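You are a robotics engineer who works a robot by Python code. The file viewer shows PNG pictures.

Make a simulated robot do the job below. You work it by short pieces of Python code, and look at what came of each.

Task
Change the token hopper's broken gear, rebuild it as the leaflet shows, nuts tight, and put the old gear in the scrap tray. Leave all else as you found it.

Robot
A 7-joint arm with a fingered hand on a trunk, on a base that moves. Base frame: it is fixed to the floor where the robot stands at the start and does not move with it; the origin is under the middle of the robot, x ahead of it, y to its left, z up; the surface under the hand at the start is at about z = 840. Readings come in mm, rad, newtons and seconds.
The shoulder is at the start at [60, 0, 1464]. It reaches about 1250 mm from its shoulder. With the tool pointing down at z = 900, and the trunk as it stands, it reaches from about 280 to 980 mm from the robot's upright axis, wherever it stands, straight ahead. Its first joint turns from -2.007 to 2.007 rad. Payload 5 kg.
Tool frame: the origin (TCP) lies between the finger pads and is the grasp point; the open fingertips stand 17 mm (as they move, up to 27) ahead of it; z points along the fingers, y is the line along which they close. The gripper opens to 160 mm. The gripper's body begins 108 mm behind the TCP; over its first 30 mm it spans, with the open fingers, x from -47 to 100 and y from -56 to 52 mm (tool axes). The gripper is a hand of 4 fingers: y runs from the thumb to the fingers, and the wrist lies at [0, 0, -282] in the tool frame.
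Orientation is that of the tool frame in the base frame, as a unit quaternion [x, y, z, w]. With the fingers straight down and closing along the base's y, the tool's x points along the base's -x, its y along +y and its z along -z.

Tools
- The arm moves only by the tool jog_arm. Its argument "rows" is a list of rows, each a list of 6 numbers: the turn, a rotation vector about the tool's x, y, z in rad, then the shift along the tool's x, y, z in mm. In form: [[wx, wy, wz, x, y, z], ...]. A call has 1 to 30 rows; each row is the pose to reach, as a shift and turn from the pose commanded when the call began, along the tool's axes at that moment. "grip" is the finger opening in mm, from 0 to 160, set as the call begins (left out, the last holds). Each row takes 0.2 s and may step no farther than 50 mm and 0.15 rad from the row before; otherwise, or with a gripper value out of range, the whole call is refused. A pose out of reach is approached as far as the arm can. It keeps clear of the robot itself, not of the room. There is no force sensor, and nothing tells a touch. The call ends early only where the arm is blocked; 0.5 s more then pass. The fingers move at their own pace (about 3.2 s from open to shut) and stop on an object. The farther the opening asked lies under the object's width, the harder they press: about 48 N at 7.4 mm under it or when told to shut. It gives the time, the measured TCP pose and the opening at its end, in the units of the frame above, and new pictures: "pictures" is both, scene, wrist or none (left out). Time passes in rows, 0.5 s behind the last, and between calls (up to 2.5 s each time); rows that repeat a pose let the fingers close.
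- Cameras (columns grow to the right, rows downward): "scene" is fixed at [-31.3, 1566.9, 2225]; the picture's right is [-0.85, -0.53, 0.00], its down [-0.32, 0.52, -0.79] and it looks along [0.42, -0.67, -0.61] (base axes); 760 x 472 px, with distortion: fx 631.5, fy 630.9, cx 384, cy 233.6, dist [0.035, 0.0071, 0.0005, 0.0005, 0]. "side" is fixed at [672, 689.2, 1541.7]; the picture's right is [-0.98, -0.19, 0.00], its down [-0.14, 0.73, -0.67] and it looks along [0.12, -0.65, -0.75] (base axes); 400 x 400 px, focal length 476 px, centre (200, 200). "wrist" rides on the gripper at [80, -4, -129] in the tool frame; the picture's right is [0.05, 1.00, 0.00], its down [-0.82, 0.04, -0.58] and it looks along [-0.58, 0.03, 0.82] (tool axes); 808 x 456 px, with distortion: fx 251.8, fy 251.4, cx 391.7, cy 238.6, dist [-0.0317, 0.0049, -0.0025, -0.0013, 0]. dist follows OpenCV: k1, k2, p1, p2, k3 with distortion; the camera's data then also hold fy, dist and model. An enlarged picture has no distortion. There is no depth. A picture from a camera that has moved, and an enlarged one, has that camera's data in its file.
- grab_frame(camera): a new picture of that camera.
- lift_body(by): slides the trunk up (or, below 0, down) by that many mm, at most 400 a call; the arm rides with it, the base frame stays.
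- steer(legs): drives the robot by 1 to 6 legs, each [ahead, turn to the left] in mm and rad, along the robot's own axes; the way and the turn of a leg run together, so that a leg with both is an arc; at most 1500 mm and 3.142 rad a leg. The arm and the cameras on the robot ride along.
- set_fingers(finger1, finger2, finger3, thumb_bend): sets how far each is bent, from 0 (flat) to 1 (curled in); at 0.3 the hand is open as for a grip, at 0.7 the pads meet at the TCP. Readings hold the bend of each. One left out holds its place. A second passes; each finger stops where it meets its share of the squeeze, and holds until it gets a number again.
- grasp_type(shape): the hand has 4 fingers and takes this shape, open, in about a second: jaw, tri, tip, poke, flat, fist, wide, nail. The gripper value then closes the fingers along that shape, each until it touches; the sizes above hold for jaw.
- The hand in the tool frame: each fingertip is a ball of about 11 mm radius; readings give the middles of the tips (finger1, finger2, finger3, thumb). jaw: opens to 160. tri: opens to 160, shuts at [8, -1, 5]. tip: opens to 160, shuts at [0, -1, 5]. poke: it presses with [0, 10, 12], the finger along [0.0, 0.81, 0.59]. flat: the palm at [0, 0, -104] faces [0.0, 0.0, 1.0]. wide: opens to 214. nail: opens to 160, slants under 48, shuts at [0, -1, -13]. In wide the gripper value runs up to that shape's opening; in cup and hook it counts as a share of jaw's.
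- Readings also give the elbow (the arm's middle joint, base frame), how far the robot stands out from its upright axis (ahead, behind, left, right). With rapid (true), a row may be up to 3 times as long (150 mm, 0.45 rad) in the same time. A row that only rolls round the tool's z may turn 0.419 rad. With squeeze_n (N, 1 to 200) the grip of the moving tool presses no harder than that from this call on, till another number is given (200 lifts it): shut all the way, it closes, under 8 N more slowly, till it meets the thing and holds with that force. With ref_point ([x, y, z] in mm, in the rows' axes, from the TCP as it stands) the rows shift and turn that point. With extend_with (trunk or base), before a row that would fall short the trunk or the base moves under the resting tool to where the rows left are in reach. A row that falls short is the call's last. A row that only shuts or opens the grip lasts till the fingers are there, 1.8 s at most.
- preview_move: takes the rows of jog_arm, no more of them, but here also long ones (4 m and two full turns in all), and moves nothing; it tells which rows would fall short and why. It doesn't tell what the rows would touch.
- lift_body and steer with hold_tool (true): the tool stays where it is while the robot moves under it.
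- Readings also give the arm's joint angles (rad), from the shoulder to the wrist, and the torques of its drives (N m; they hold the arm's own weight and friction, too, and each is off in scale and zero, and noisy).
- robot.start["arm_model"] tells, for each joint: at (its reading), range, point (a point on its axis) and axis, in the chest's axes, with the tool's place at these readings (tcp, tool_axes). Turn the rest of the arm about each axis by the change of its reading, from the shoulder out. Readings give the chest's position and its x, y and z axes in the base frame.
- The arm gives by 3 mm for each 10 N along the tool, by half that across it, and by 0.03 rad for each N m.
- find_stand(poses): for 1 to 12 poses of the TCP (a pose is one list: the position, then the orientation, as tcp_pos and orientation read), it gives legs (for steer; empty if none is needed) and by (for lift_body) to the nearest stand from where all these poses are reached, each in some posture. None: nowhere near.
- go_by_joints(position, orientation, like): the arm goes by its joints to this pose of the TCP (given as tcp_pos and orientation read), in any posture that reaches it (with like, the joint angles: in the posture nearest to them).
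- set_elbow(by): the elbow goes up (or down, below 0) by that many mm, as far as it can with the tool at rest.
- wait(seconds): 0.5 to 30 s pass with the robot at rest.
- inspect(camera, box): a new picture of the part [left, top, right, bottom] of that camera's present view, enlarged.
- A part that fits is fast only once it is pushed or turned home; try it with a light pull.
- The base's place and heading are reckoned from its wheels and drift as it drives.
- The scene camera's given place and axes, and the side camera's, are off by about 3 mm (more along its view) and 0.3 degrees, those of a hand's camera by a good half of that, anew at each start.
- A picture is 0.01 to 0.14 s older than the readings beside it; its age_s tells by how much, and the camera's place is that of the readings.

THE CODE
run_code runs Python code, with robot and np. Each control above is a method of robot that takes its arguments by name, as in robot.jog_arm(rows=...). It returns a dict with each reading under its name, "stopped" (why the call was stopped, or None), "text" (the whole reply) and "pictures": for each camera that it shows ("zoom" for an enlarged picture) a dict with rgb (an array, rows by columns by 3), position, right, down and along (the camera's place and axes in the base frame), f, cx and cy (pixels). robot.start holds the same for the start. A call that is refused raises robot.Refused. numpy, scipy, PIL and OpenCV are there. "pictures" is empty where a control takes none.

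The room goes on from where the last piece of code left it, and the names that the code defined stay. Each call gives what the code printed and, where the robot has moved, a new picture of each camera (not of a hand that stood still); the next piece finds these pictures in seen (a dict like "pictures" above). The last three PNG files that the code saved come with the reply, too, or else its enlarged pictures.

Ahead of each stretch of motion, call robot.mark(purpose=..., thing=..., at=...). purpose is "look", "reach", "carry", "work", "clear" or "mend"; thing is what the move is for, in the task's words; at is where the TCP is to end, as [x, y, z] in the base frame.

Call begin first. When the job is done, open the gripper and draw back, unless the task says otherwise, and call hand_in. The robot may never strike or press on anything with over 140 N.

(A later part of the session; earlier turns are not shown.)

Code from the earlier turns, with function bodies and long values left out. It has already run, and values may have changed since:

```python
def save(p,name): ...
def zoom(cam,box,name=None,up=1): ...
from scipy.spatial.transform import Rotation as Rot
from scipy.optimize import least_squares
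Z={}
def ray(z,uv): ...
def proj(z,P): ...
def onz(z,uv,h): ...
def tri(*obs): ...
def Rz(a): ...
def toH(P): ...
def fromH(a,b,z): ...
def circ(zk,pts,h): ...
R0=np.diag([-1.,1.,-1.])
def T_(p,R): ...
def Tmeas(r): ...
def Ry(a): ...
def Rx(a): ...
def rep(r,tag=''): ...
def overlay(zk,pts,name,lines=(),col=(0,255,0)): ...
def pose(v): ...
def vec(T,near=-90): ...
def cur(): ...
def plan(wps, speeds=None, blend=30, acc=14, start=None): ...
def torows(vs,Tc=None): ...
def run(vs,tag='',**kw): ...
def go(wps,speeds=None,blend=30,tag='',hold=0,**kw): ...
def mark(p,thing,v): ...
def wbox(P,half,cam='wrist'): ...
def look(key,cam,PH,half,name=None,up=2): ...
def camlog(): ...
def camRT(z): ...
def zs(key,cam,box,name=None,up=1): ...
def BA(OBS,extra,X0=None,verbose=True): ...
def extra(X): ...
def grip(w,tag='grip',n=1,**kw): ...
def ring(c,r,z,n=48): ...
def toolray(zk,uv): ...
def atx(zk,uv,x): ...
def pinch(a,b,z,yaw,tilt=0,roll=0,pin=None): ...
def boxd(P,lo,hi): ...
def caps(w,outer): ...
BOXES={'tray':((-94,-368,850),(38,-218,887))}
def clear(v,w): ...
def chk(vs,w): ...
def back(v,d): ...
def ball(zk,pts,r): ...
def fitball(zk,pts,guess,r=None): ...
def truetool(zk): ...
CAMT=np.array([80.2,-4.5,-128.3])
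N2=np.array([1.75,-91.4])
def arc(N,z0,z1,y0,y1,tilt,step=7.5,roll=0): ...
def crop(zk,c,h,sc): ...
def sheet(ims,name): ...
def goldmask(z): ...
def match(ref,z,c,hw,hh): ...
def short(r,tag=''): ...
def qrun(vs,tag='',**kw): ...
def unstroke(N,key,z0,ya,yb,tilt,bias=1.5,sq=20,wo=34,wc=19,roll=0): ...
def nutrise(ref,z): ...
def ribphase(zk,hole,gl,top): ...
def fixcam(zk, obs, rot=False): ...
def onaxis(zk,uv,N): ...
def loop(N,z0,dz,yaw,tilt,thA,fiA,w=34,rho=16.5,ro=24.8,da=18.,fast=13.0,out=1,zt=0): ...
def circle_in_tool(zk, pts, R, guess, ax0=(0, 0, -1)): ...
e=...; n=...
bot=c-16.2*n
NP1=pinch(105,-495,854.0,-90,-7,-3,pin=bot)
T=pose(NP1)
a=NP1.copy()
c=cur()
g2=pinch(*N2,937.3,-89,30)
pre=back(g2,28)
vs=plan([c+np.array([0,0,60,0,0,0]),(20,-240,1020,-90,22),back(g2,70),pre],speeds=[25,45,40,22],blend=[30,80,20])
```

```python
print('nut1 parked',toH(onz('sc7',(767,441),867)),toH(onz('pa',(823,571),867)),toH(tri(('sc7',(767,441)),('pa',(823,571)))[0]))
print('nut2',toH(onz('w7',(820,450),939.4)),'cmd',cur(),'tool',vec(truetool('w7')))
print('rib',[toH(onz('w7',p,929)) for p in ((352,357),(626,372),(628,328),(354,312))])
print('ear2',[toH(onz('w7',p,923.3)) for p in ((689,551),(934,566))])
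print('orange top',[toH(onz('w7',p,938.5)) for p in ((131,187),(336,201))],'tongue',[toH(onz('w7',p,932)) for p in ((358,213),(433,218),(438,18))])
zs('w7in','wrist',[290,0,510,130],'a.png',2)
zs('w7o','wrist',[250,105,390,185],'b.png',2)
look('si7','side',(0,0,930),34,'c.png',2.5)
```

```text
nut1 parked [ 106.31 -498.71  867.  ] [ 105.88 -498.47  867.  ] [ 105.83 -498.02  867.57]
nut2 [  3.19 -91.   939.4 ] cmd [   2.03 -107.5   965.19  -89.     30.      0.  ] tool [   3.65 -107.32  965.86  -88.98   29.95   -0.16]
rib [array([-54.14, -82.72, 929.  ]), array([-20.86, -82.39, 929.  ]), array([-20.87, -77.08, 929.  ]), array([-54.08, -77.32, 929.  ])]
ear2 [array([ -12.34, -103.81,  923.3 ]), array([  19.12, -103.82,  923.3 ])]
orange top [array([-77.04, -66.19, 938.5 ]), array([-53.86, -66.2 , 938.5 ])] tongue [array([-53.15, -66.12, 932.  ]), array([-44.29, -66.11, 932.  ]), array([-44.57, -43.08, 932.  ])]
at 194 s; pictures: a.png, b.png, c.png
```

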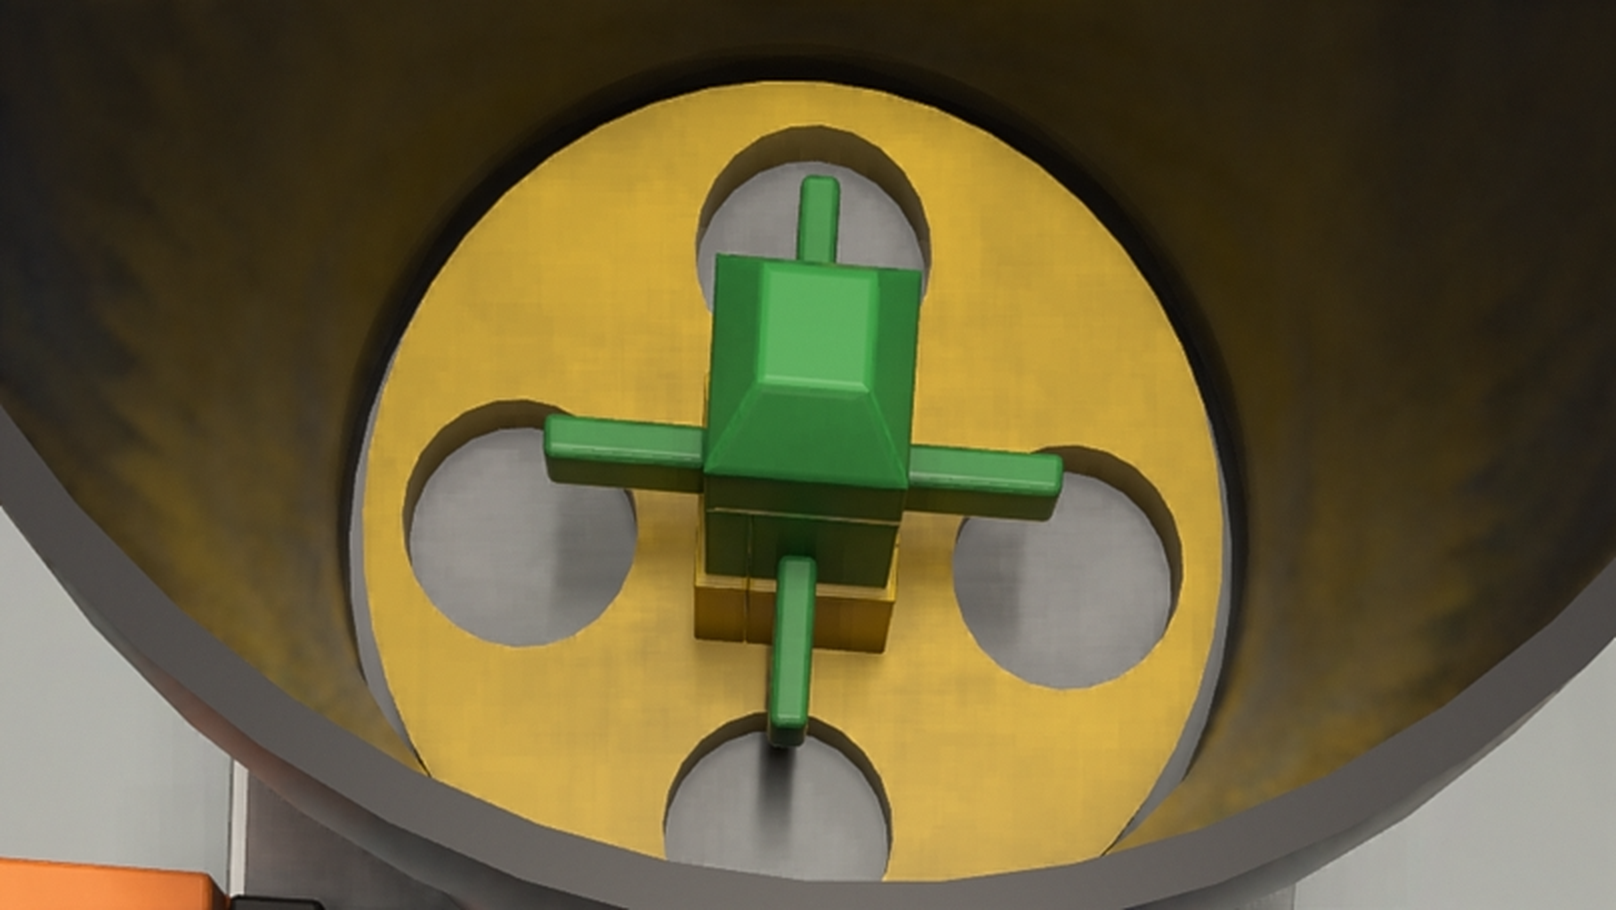

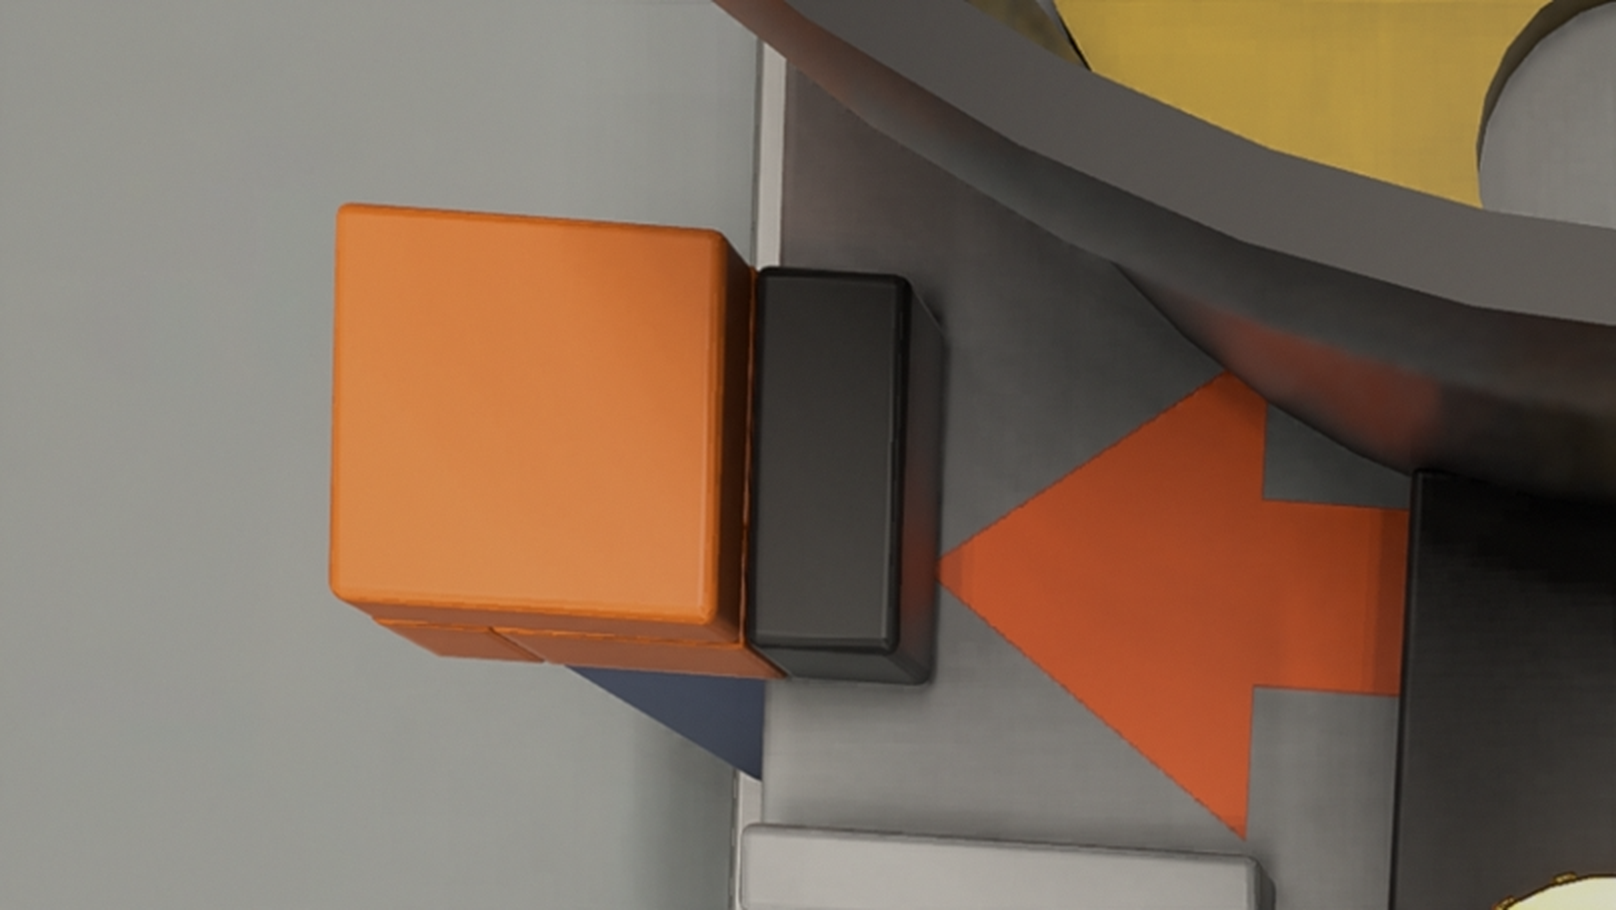

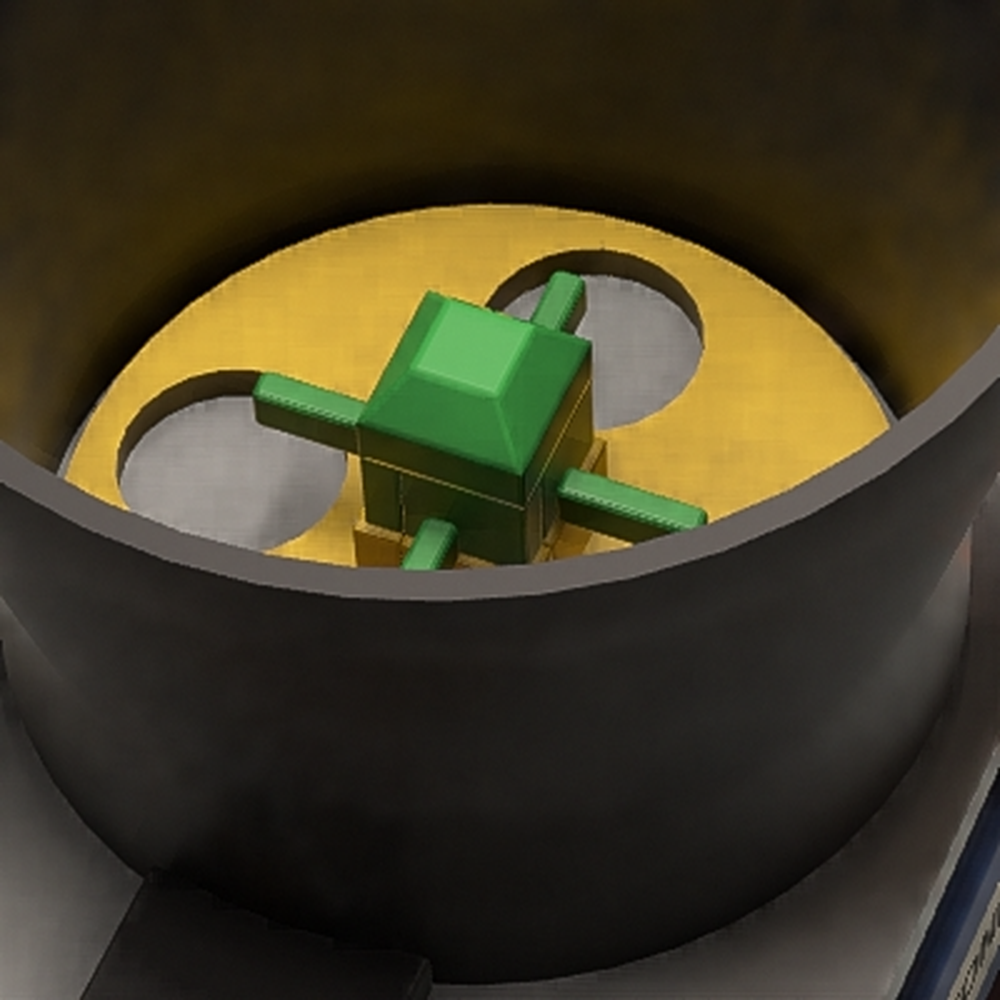

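```python
N2=np.array([1.6,-91.2])
g2=pinch(*N2,936.6,-89,30)
vs=plan([g2],speeds=12); chk(vs,34)
run(vs,'at nut2',grip=33)
look('w8a','wrist',(*N2,935),45,'a.png')
mark('work','right nut',g2)
grip(17,'pinch',squeeze_n=48)
look('w8b','wrist',(*N2,935),45,'b.png')
vs=arc(N2,936.6,936.8,-89,-66,30,6); chk(vs,22)
run(vs,'stroke n2')
look('w8c','wrist',(*N2,935),45,'c.png')
```

```text
3 rows; clearance bowl,deck,orange,rib,leaflet,table,boxes [ 29.1   5.4  24.9   1.5  70.5  58.  104.1] [2 2 2 2 2 2 2]
[at nut2] t=195.1 H=[  1.86 -94.8  942.8 ] dpH=[ 0.23 -1.5   2.56] drH(mrad)=[-0.76 -1.71  0.78] w=33.0 stop=None
    tips [[29.9, 125.6, -14.8], [-0.3, 27.0, 6.3], [-30.6, 124.7, -15.1], [-0.1, -29.6, 3.5]] 
    q [0.468, 1.269, 0.567, 2.0, 0.805, -0.026, -0.902] tau [0.34, -36.04, 8.48, -0.68, 0.34, 0.63, 0.69] chest z 1470.8
[pinch] t=196.4 H=[  1.25 -93.18 942.  ] dpH=[-0.38  0.12  1.76] drH(mrad)=[-0.76 -1.71  0.78] w=24.9 stop=None
    tips [[30.3, 111.7, -5.0], [-0.3, 19.9, 5.0], [-30.1, 111.6, -4.9], [-0.1, -21.2, 2.1]] 
    q [0.468, 1.272, 0.569, 2.0, 0.803, -0.03, -0.902] tau [2.52, -37.66, 7.65, -0.5, 0.27, 0.33, 0.69] chest z 1470.6
5 rows; clearance bowl,deck,orange,rib,leaflet,table,boxes [  6.7   2.3  29.6   2.4  67.1  58.1 107.8] [4 4 0 0 2 0 0]
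[stroke n2] t=197.9 H=[  2.52 -93.45 942.2 ] dpH=[ 0.07 -0.33  1.76] drH(mrad)=[ 4.88  1.15 -5.68] w=24.8 stop=None
    tips [[29.6, 98.8, 3.0], [-0.3, 19.9, 5.0], [-29.5, 99.1, 3.4], [-0.1, -21.2, 2.1]] 
    q [0.213, 1.183, 0.305, 1.864, 0.682, 0.351, -0.97] tau [1.16, -41.15, 3.26, -3.73, 0.59, 0.77, 0.65] chest z 1470.1
at 198 s; pictures: scene, wrist, side, a.png, b.png, c.png
```

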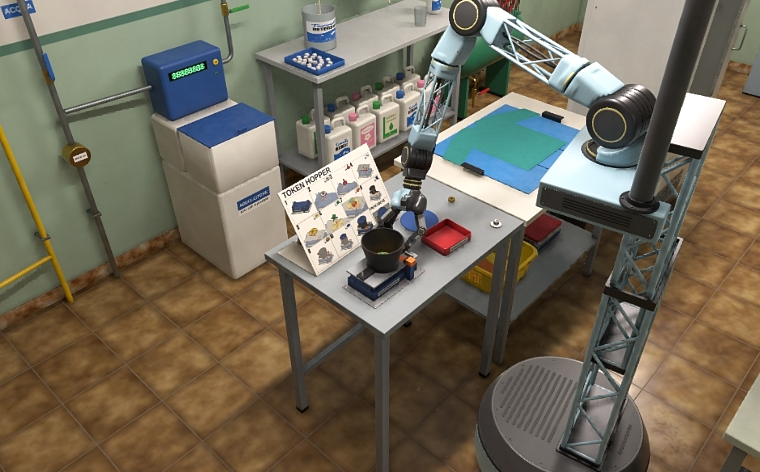

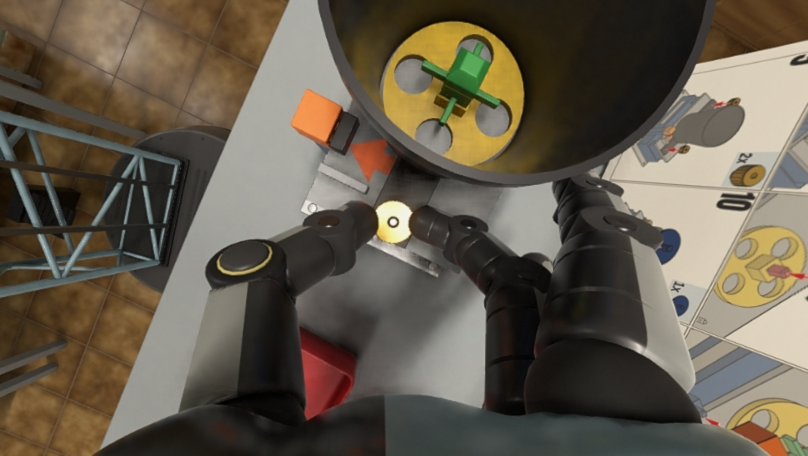

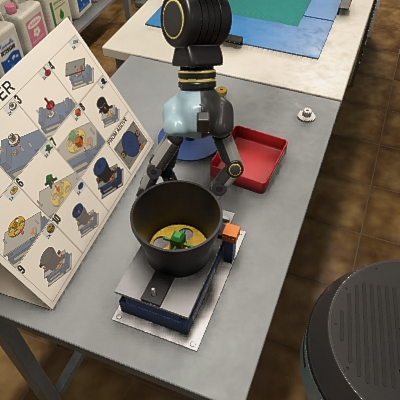

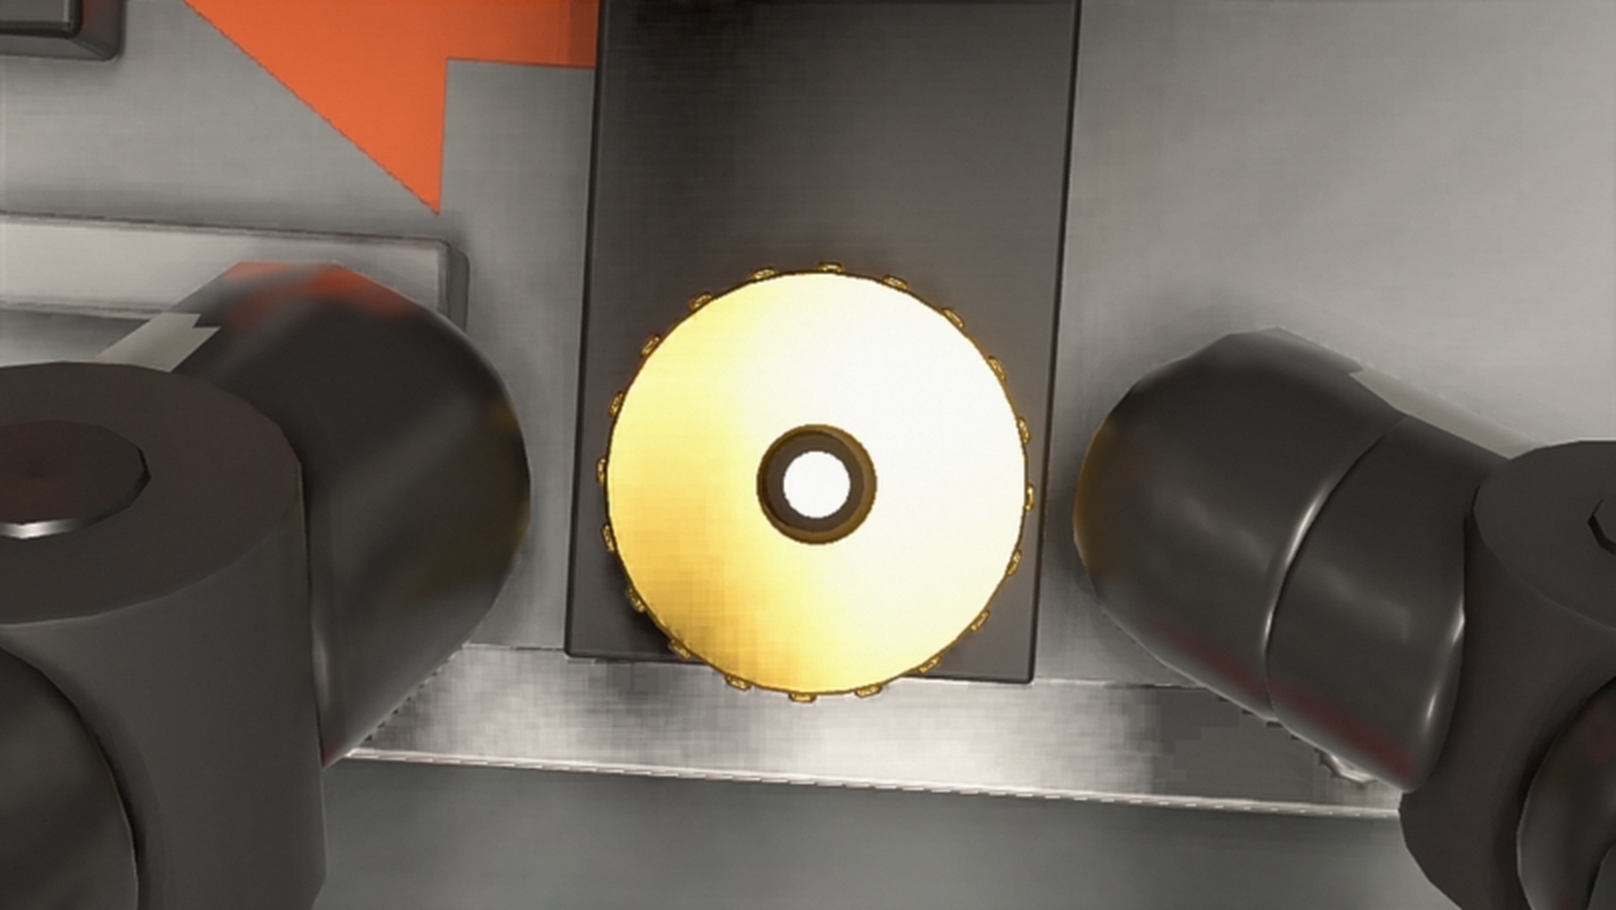

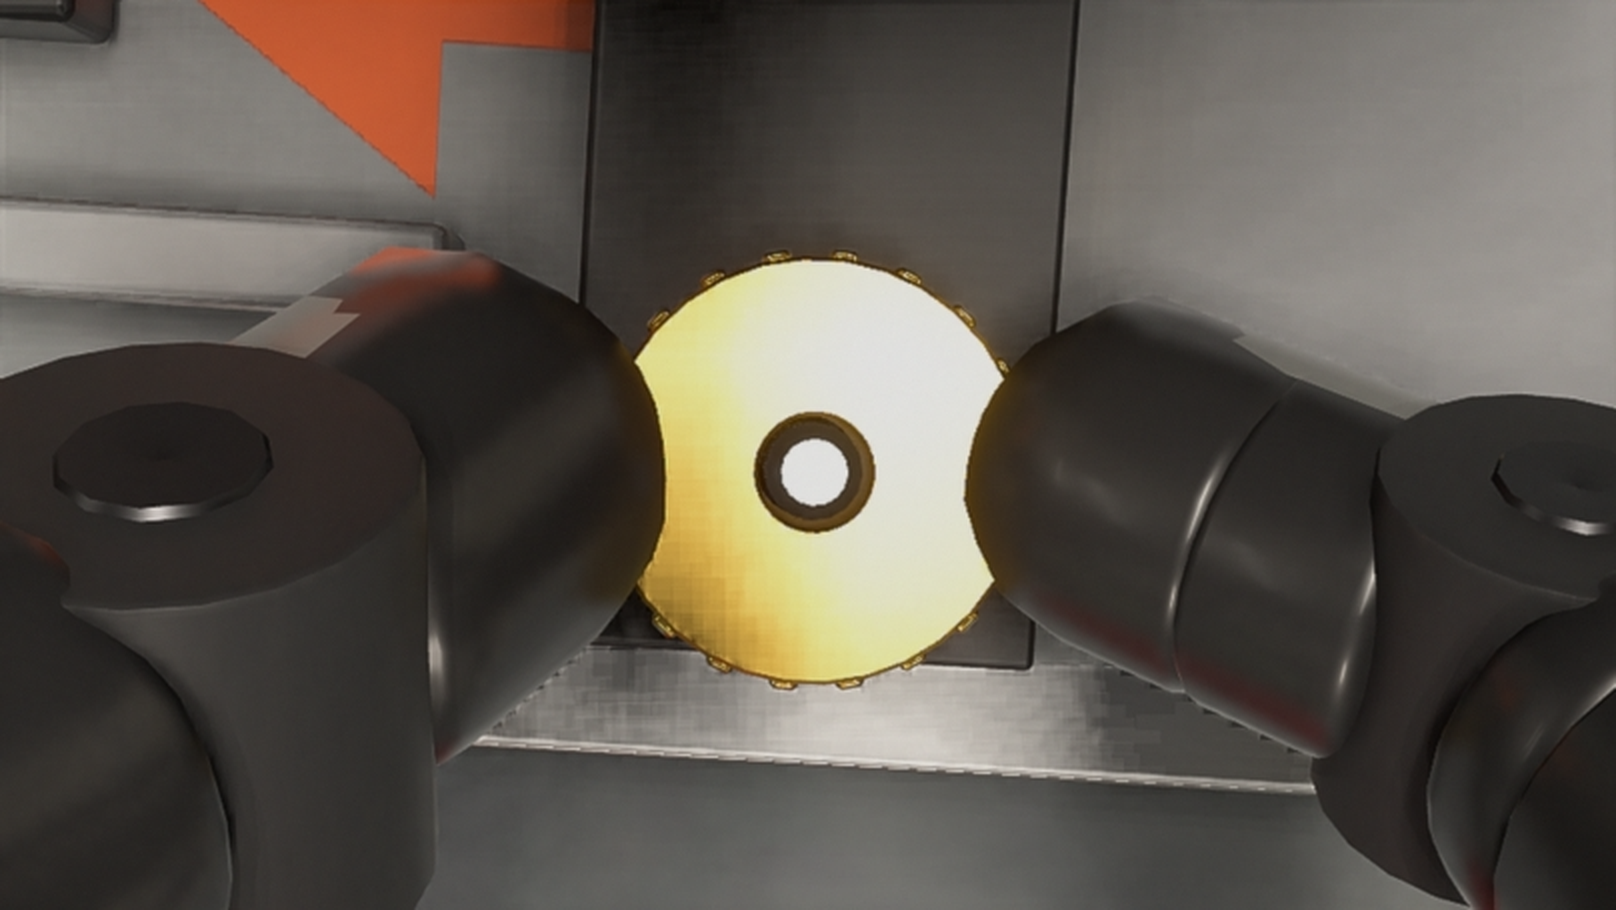

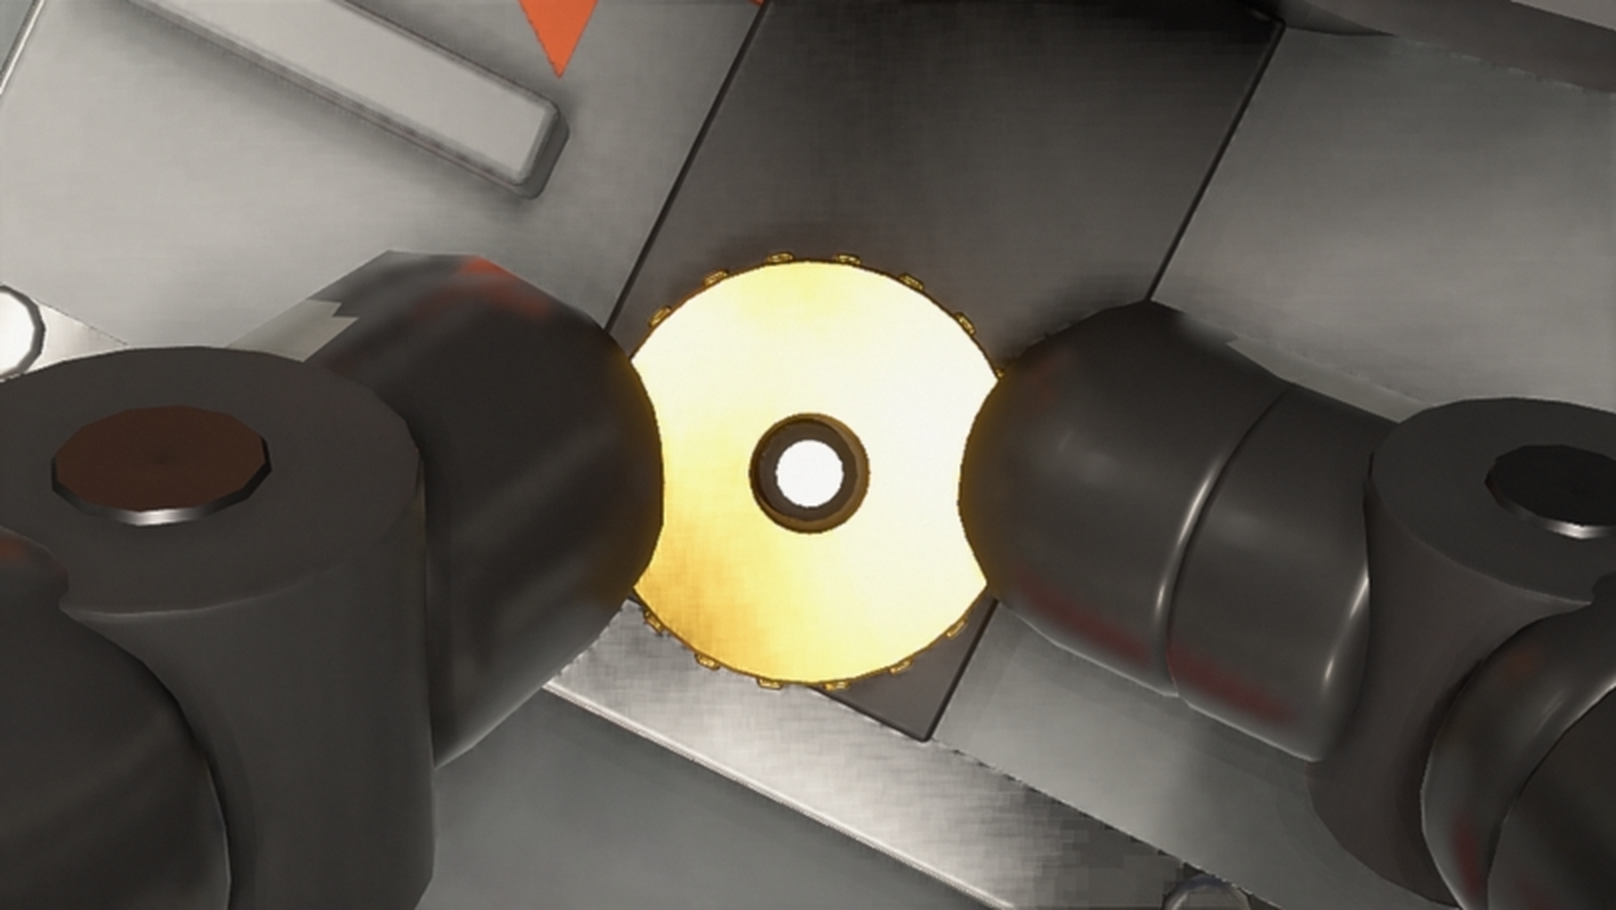

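```python
def loop(N,z0,dz,yaw,tilt,thA,fiA,w=34,rho=16.5,ro=25.5,da=18.,fast=13.0,out=1,roll=0):
    ey=(Rz(np.radians(yaw))@R0)[:2,1]; yt,yf=-(w/2+12.2),(w/2+9.9)
    def seg(A,yb):
        a0,a1=A; sg=np.sign(a1-a0); n=int(np.ceil((abs(a1-a0)-10)/da))
        AR=[(a0,ro)]+[(a0+sg*6+(a1-a0-sg*10)*k/n,rho) for k in range(n+1)]+[(a1,ro)]
        return [r*np.array([np.cos(np.radians(a)),np.sin(np.radians(a))])-yb*ey for a,r in AR]
    def line(p,q):
        n=int(np.ceil(np.linalg.norm(q-p)/fast)); return [p+(q-p)*k/n for k in range(1,n)]
    T=seg(thA,yt);F=seg(fiA,yf)
    if out<0: T,F=F,T
    m=(F[-1]+T[0])/2
    P=line(m,T[0])+T+line(T[-1],F[0])+F+line(F[-1],m)+[m]
    return [pinch(*(N+p),z0+dz*(i+1)/len(P),yaw,tilt,roll) for i,p in enumerate(P)]
BOXES['tongue']=((-58,-66.3,917),(-46,-42,932))
L=loop(N2,940.0,0.3,-90,30,(128,248),(-68,50),out=-1,roll=2.5,rho=15.5); chk(L,34)
c=cur(); st=L[-1].copy(); st[2]-=0.3
vs=[c]*3+plan([pinch(*(N2+[3,-12]),938,-80,30,1),st],speeds=25,blend=10); chk(vs,34)
print(qrun(vs,'to loop',grip=34))
look('n2a','wrist',(*N2,935),40,'a.png'); look('s2a','scene',(*N2,935),14,None)
print(qrun(L,'loop'))
look('n2b','wrist',(*N2,935),40,'b.png'); look('s2b','scene',(*N2,935),14,None)
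sheet([crop(k,proj(k,fromH(*N2,935)),110,3.5) for k in ('s2a','s2b')],'c.png')
```

```text
23 rows; clearance bowl,deck,orange,rib,leaflet,table,boxes [ 7.5 -0.2  4.6  2.  50.8 58.2  4.1] [ 9  8  9  8 19  0  9]
10 rows; clearance bowl,deck,orange,rib,leaflet,table,boxes [ 6.7  4.2 35.2 10.8 64.9 58.1 32.3] [0 0 0 0 6 6 0]
dp=[0.24 0.2  0.47] drz=2 w=34.5 tau7=0.77
dp=[ 0.84 -0.29  0.57] drz=-5 w=32.6 tau7=0.74
at 206 s; pictures: scene, wrist, side, a.png, b.png, c.png
```

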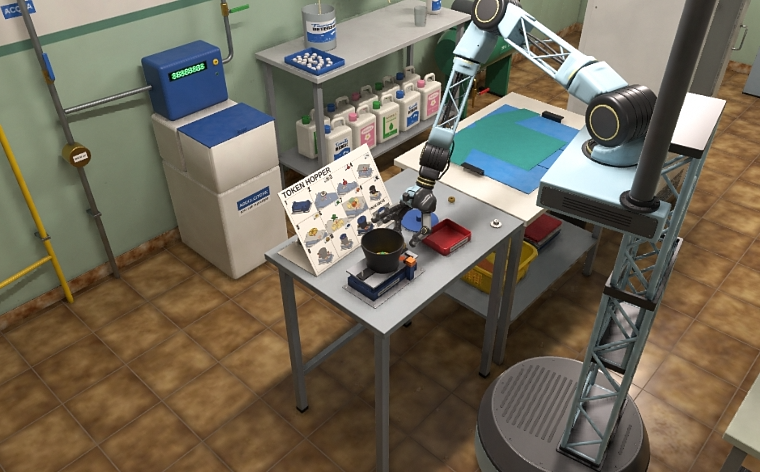

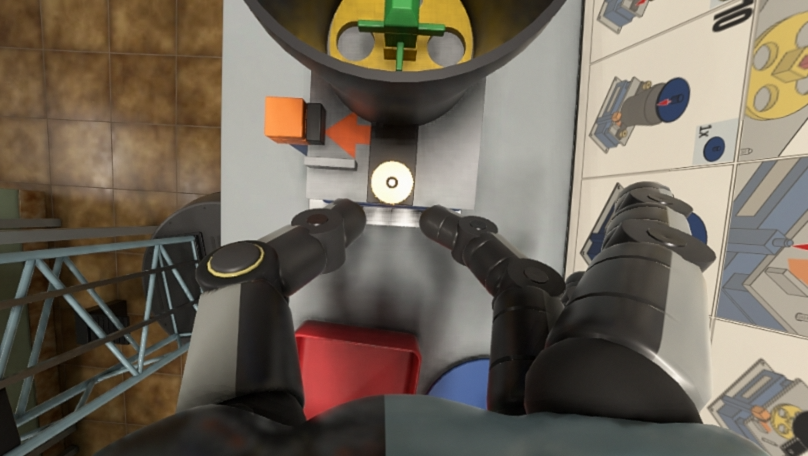

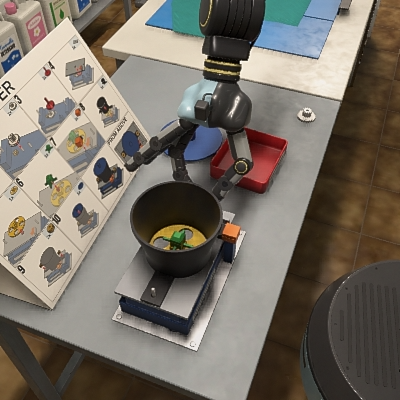

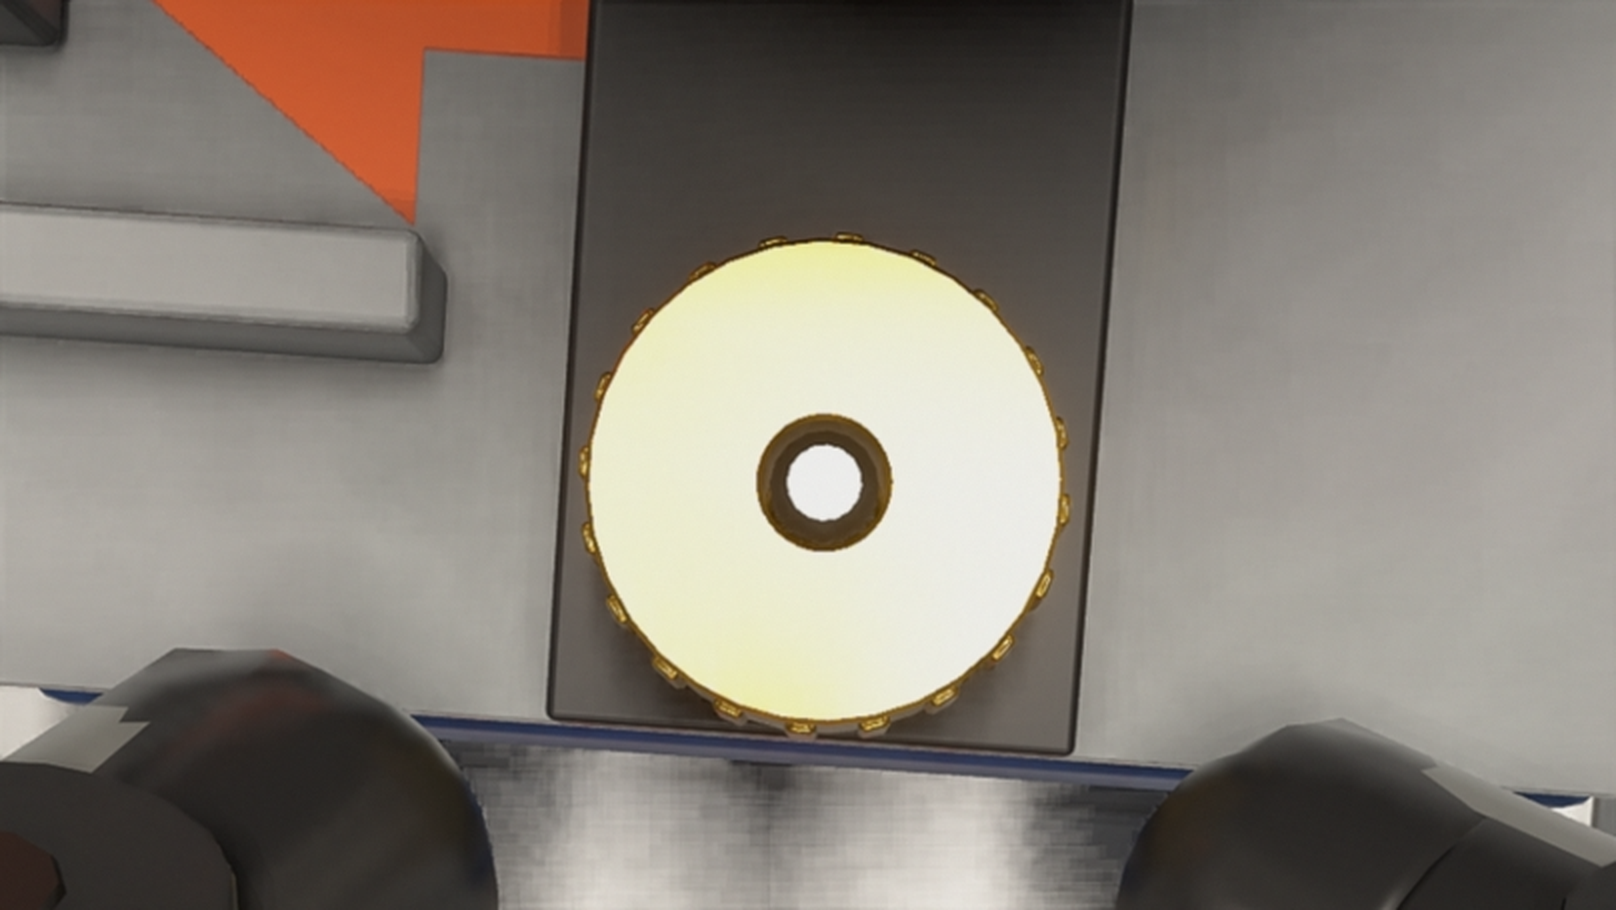

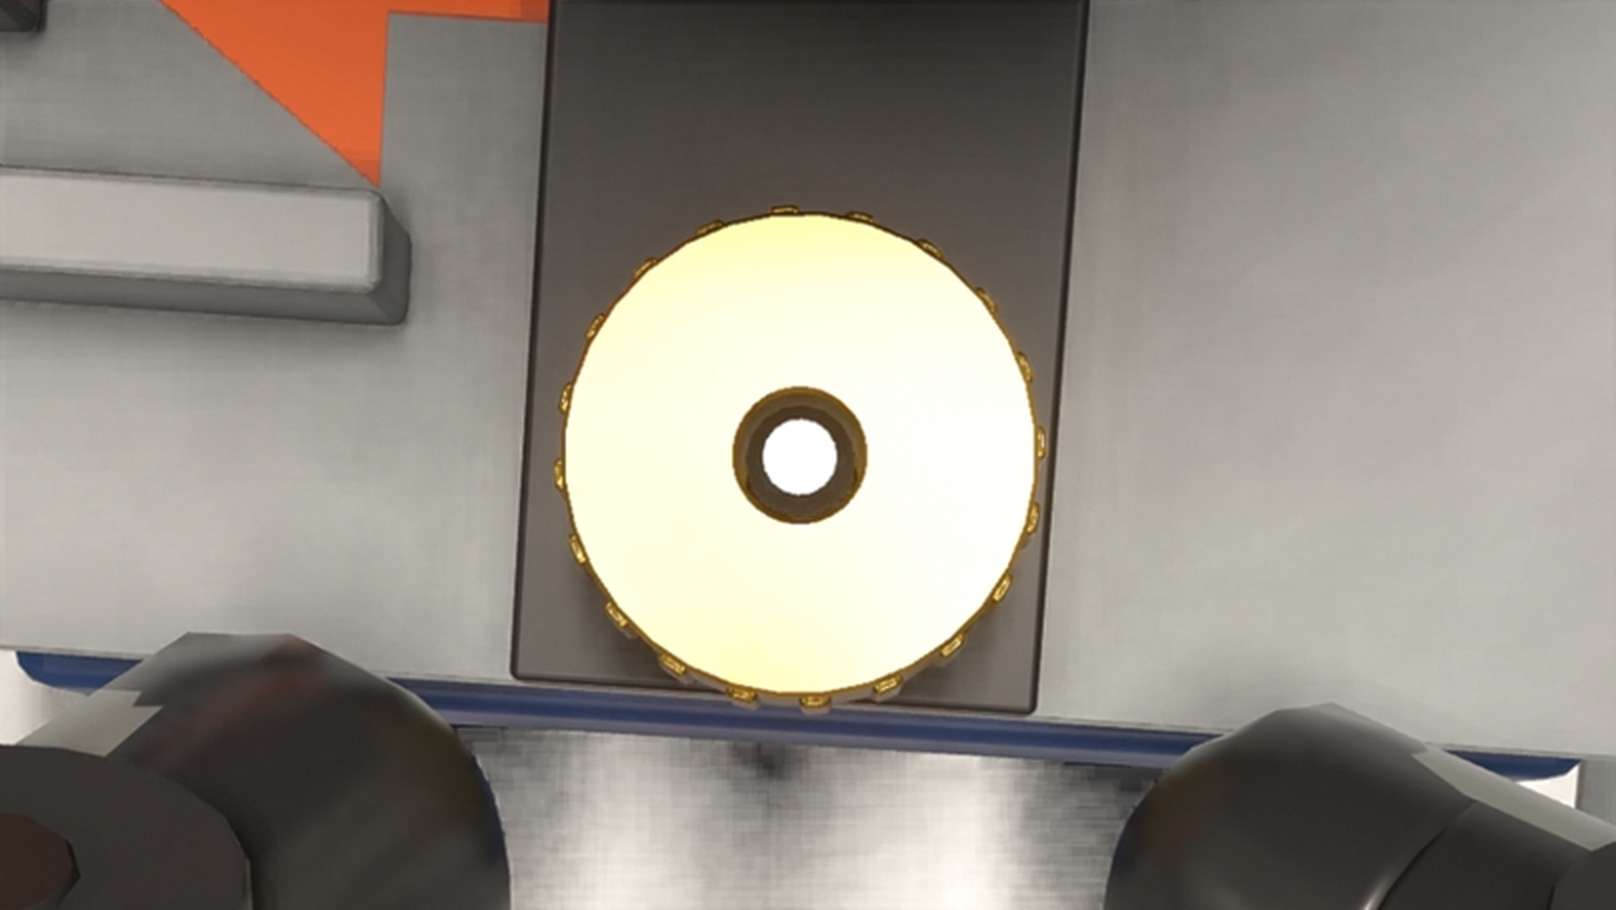

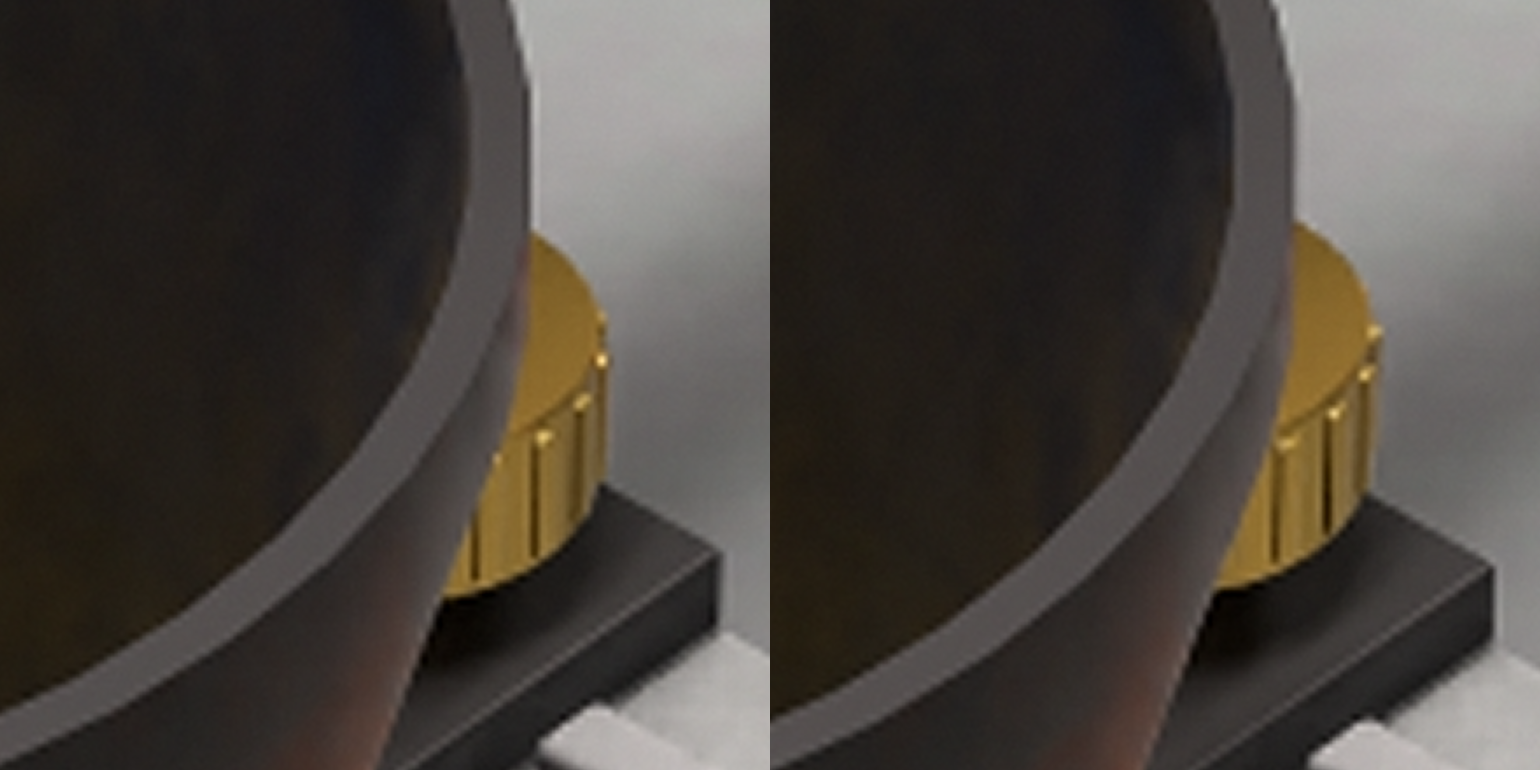

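```python
def n2top(z):
    a=np.asarray(z['rgb']).astype(float); g=np.clip((a[...,0]-a[...,2]-15)/45,0,1)
    u,v=proj(z,fromH(*N2,935))/z['up']; u=int(u);v=int(v); g=g[v-70:v+80,u+48:u+58]
    ys=np.arange(g.shape[0])[:,None]; m=g>0.5
    top=np.mean([np.nonzero(m[:,j])[0].min() for j in range(m.shape[1]) if m[:,j].any()])
    k=-(proj(z,fromH(*N2,936))-proj(z,fromH(*N2,935)))[1]/z['up']
    return -top/k
T0=n2top(Z['s2a'])-0.06; rise=n2top(Z['s2b'])-T0; print(rise)
ims=[]
for i in range(8):
    L=loop(N2,941.2+0.55*rise,0.3,-90,30,(128,248),(-68,50),out=-1,roll=2.0,rho=15.5)
    s_=qrun(L,'loop')
    z=look('s2b','scene',(*N2,935),14,None); new=n2top(z)-T0; print(s_,'rise',round(new,2))
    ims.append(crop('s2b',proj(z,fromH(*N2,935)),100,2))
    d=new-rise; rise=new
    if rise>3.85 or d<0.15: break
sheet(ims[-4:],'a.png'); look('n2b','wrist',(*N2,935),60,'b.png')
```

```text
0.6950736761603817
dp=[-1.38  0.91  1.68] drz=-1 w=32.7 tau7=0.72 rise 1.25
dp=[-0.29 -1.63  0.48] drz=-1 w=33.0 tau7=0.7 rise 2.02
dp=[ 1.89 -0.81  3.65] drz=-1 w=33.2 tau7=0.71 rise 2.68
dp=[1.55 0.45 1.79] drz=-1 w=33.4 tau7=0.71 rise 3.37
dp=[0.54 0.97 0.11] drz=-1 w=33.2 tau7=0.68 rise 4.08
at 231 s; pictures: scene, wrist, side, a.png, b.png
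```

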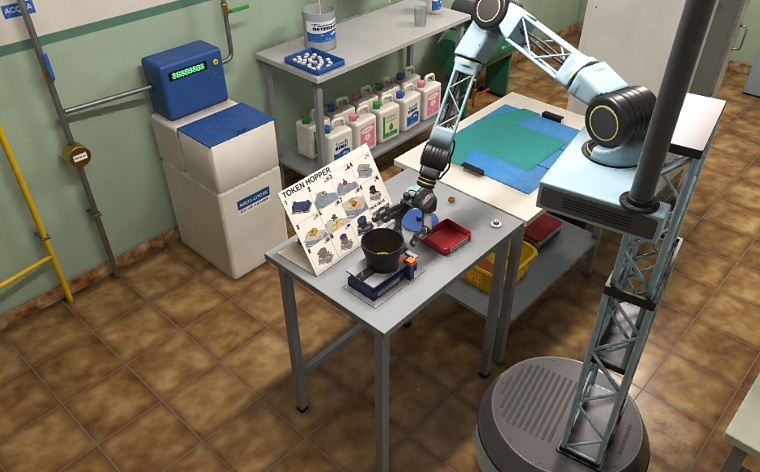

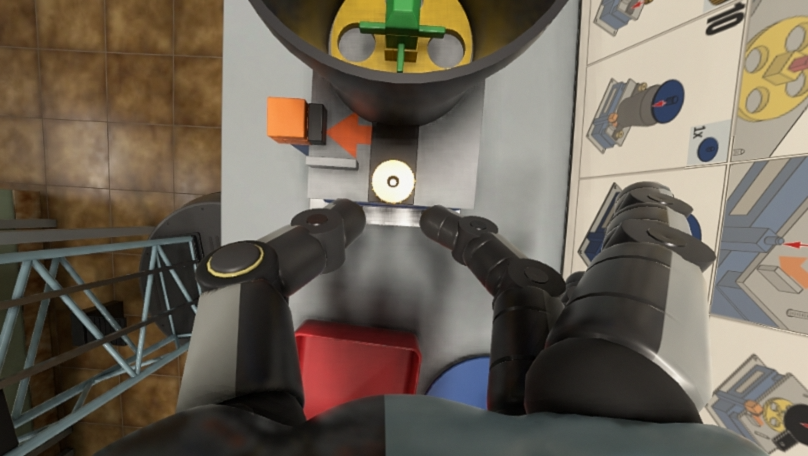

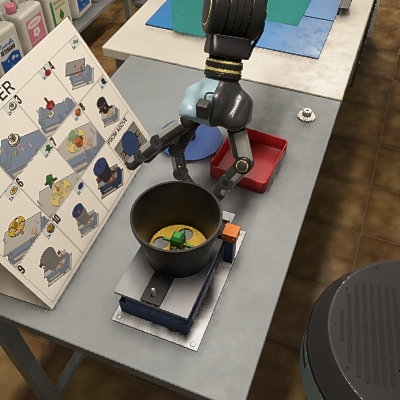

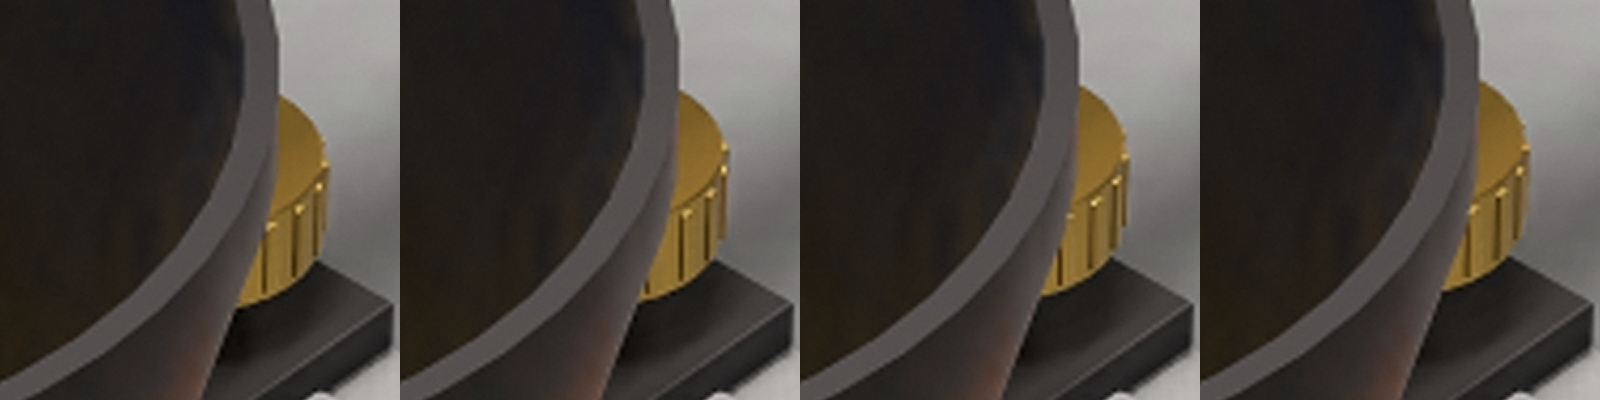

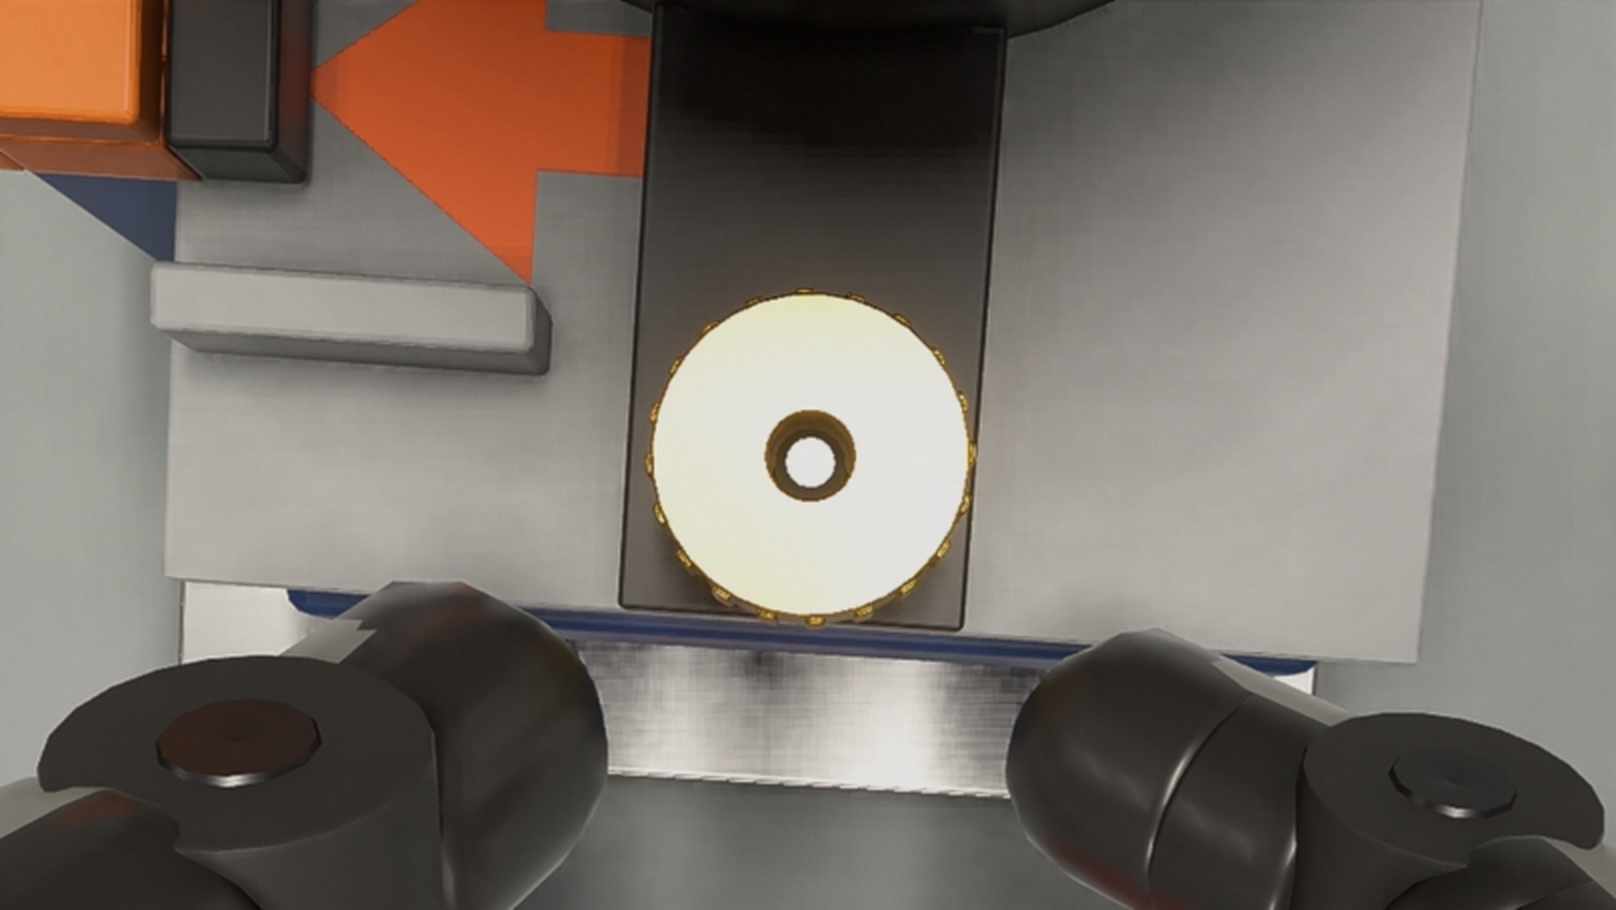

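```python
L=loop(N2,943.0,0.3,-90,30,(128,248),(-68,40),out=-1,roll=2.0,rho=15.5)
k=int(np.argmax([v[1] for v in L])); half=L[:k+1]
g=pinch(*N2,940.0,-88,7,-2)
vs=half+plan([pinch(*N2,942.5,-89,24,1),g],speeds=40,blend=5,start=half[-1]); chk(vs,34)
print(qrun(vs,'half loop'))
up=[g]*4+[pinch(*N2,940+4*k,-88+5*k,7,-2) for k in (0.33,0.66,1)]; chk(up,22)
print(qrun(up,'pull',grip=19,squeeze_n=15))
z=look('s2b','scene',(*N2,935),14,'a.png'); look('n2b','wrist',(*N2,940),45,'b.png')
```

```text
18 rows; clearance bowl,deck,orange,rib,leaflet,table,boxes [ 7.2  3.   9.4  3.3 60.5 61.9  9.2] [11  8  9 17 11  0  9]
dp=[ 0.05 -0.2   1.03] drz=-3 w=34.0 tau7=0.73
7 rows; clearance bowl,deck,orange,rib,leaflet,table,boxes [ 8.8  6.4 26.3  3.5 81.6 75.5 25.6] [6 0 0 0 0 0 0]
dp=[-0.16 -0.42  0.23] drz=-2 w=23.6 tau7=0.81
at 238 s; pictures: scene, wrist, side, a.png, b.png
```

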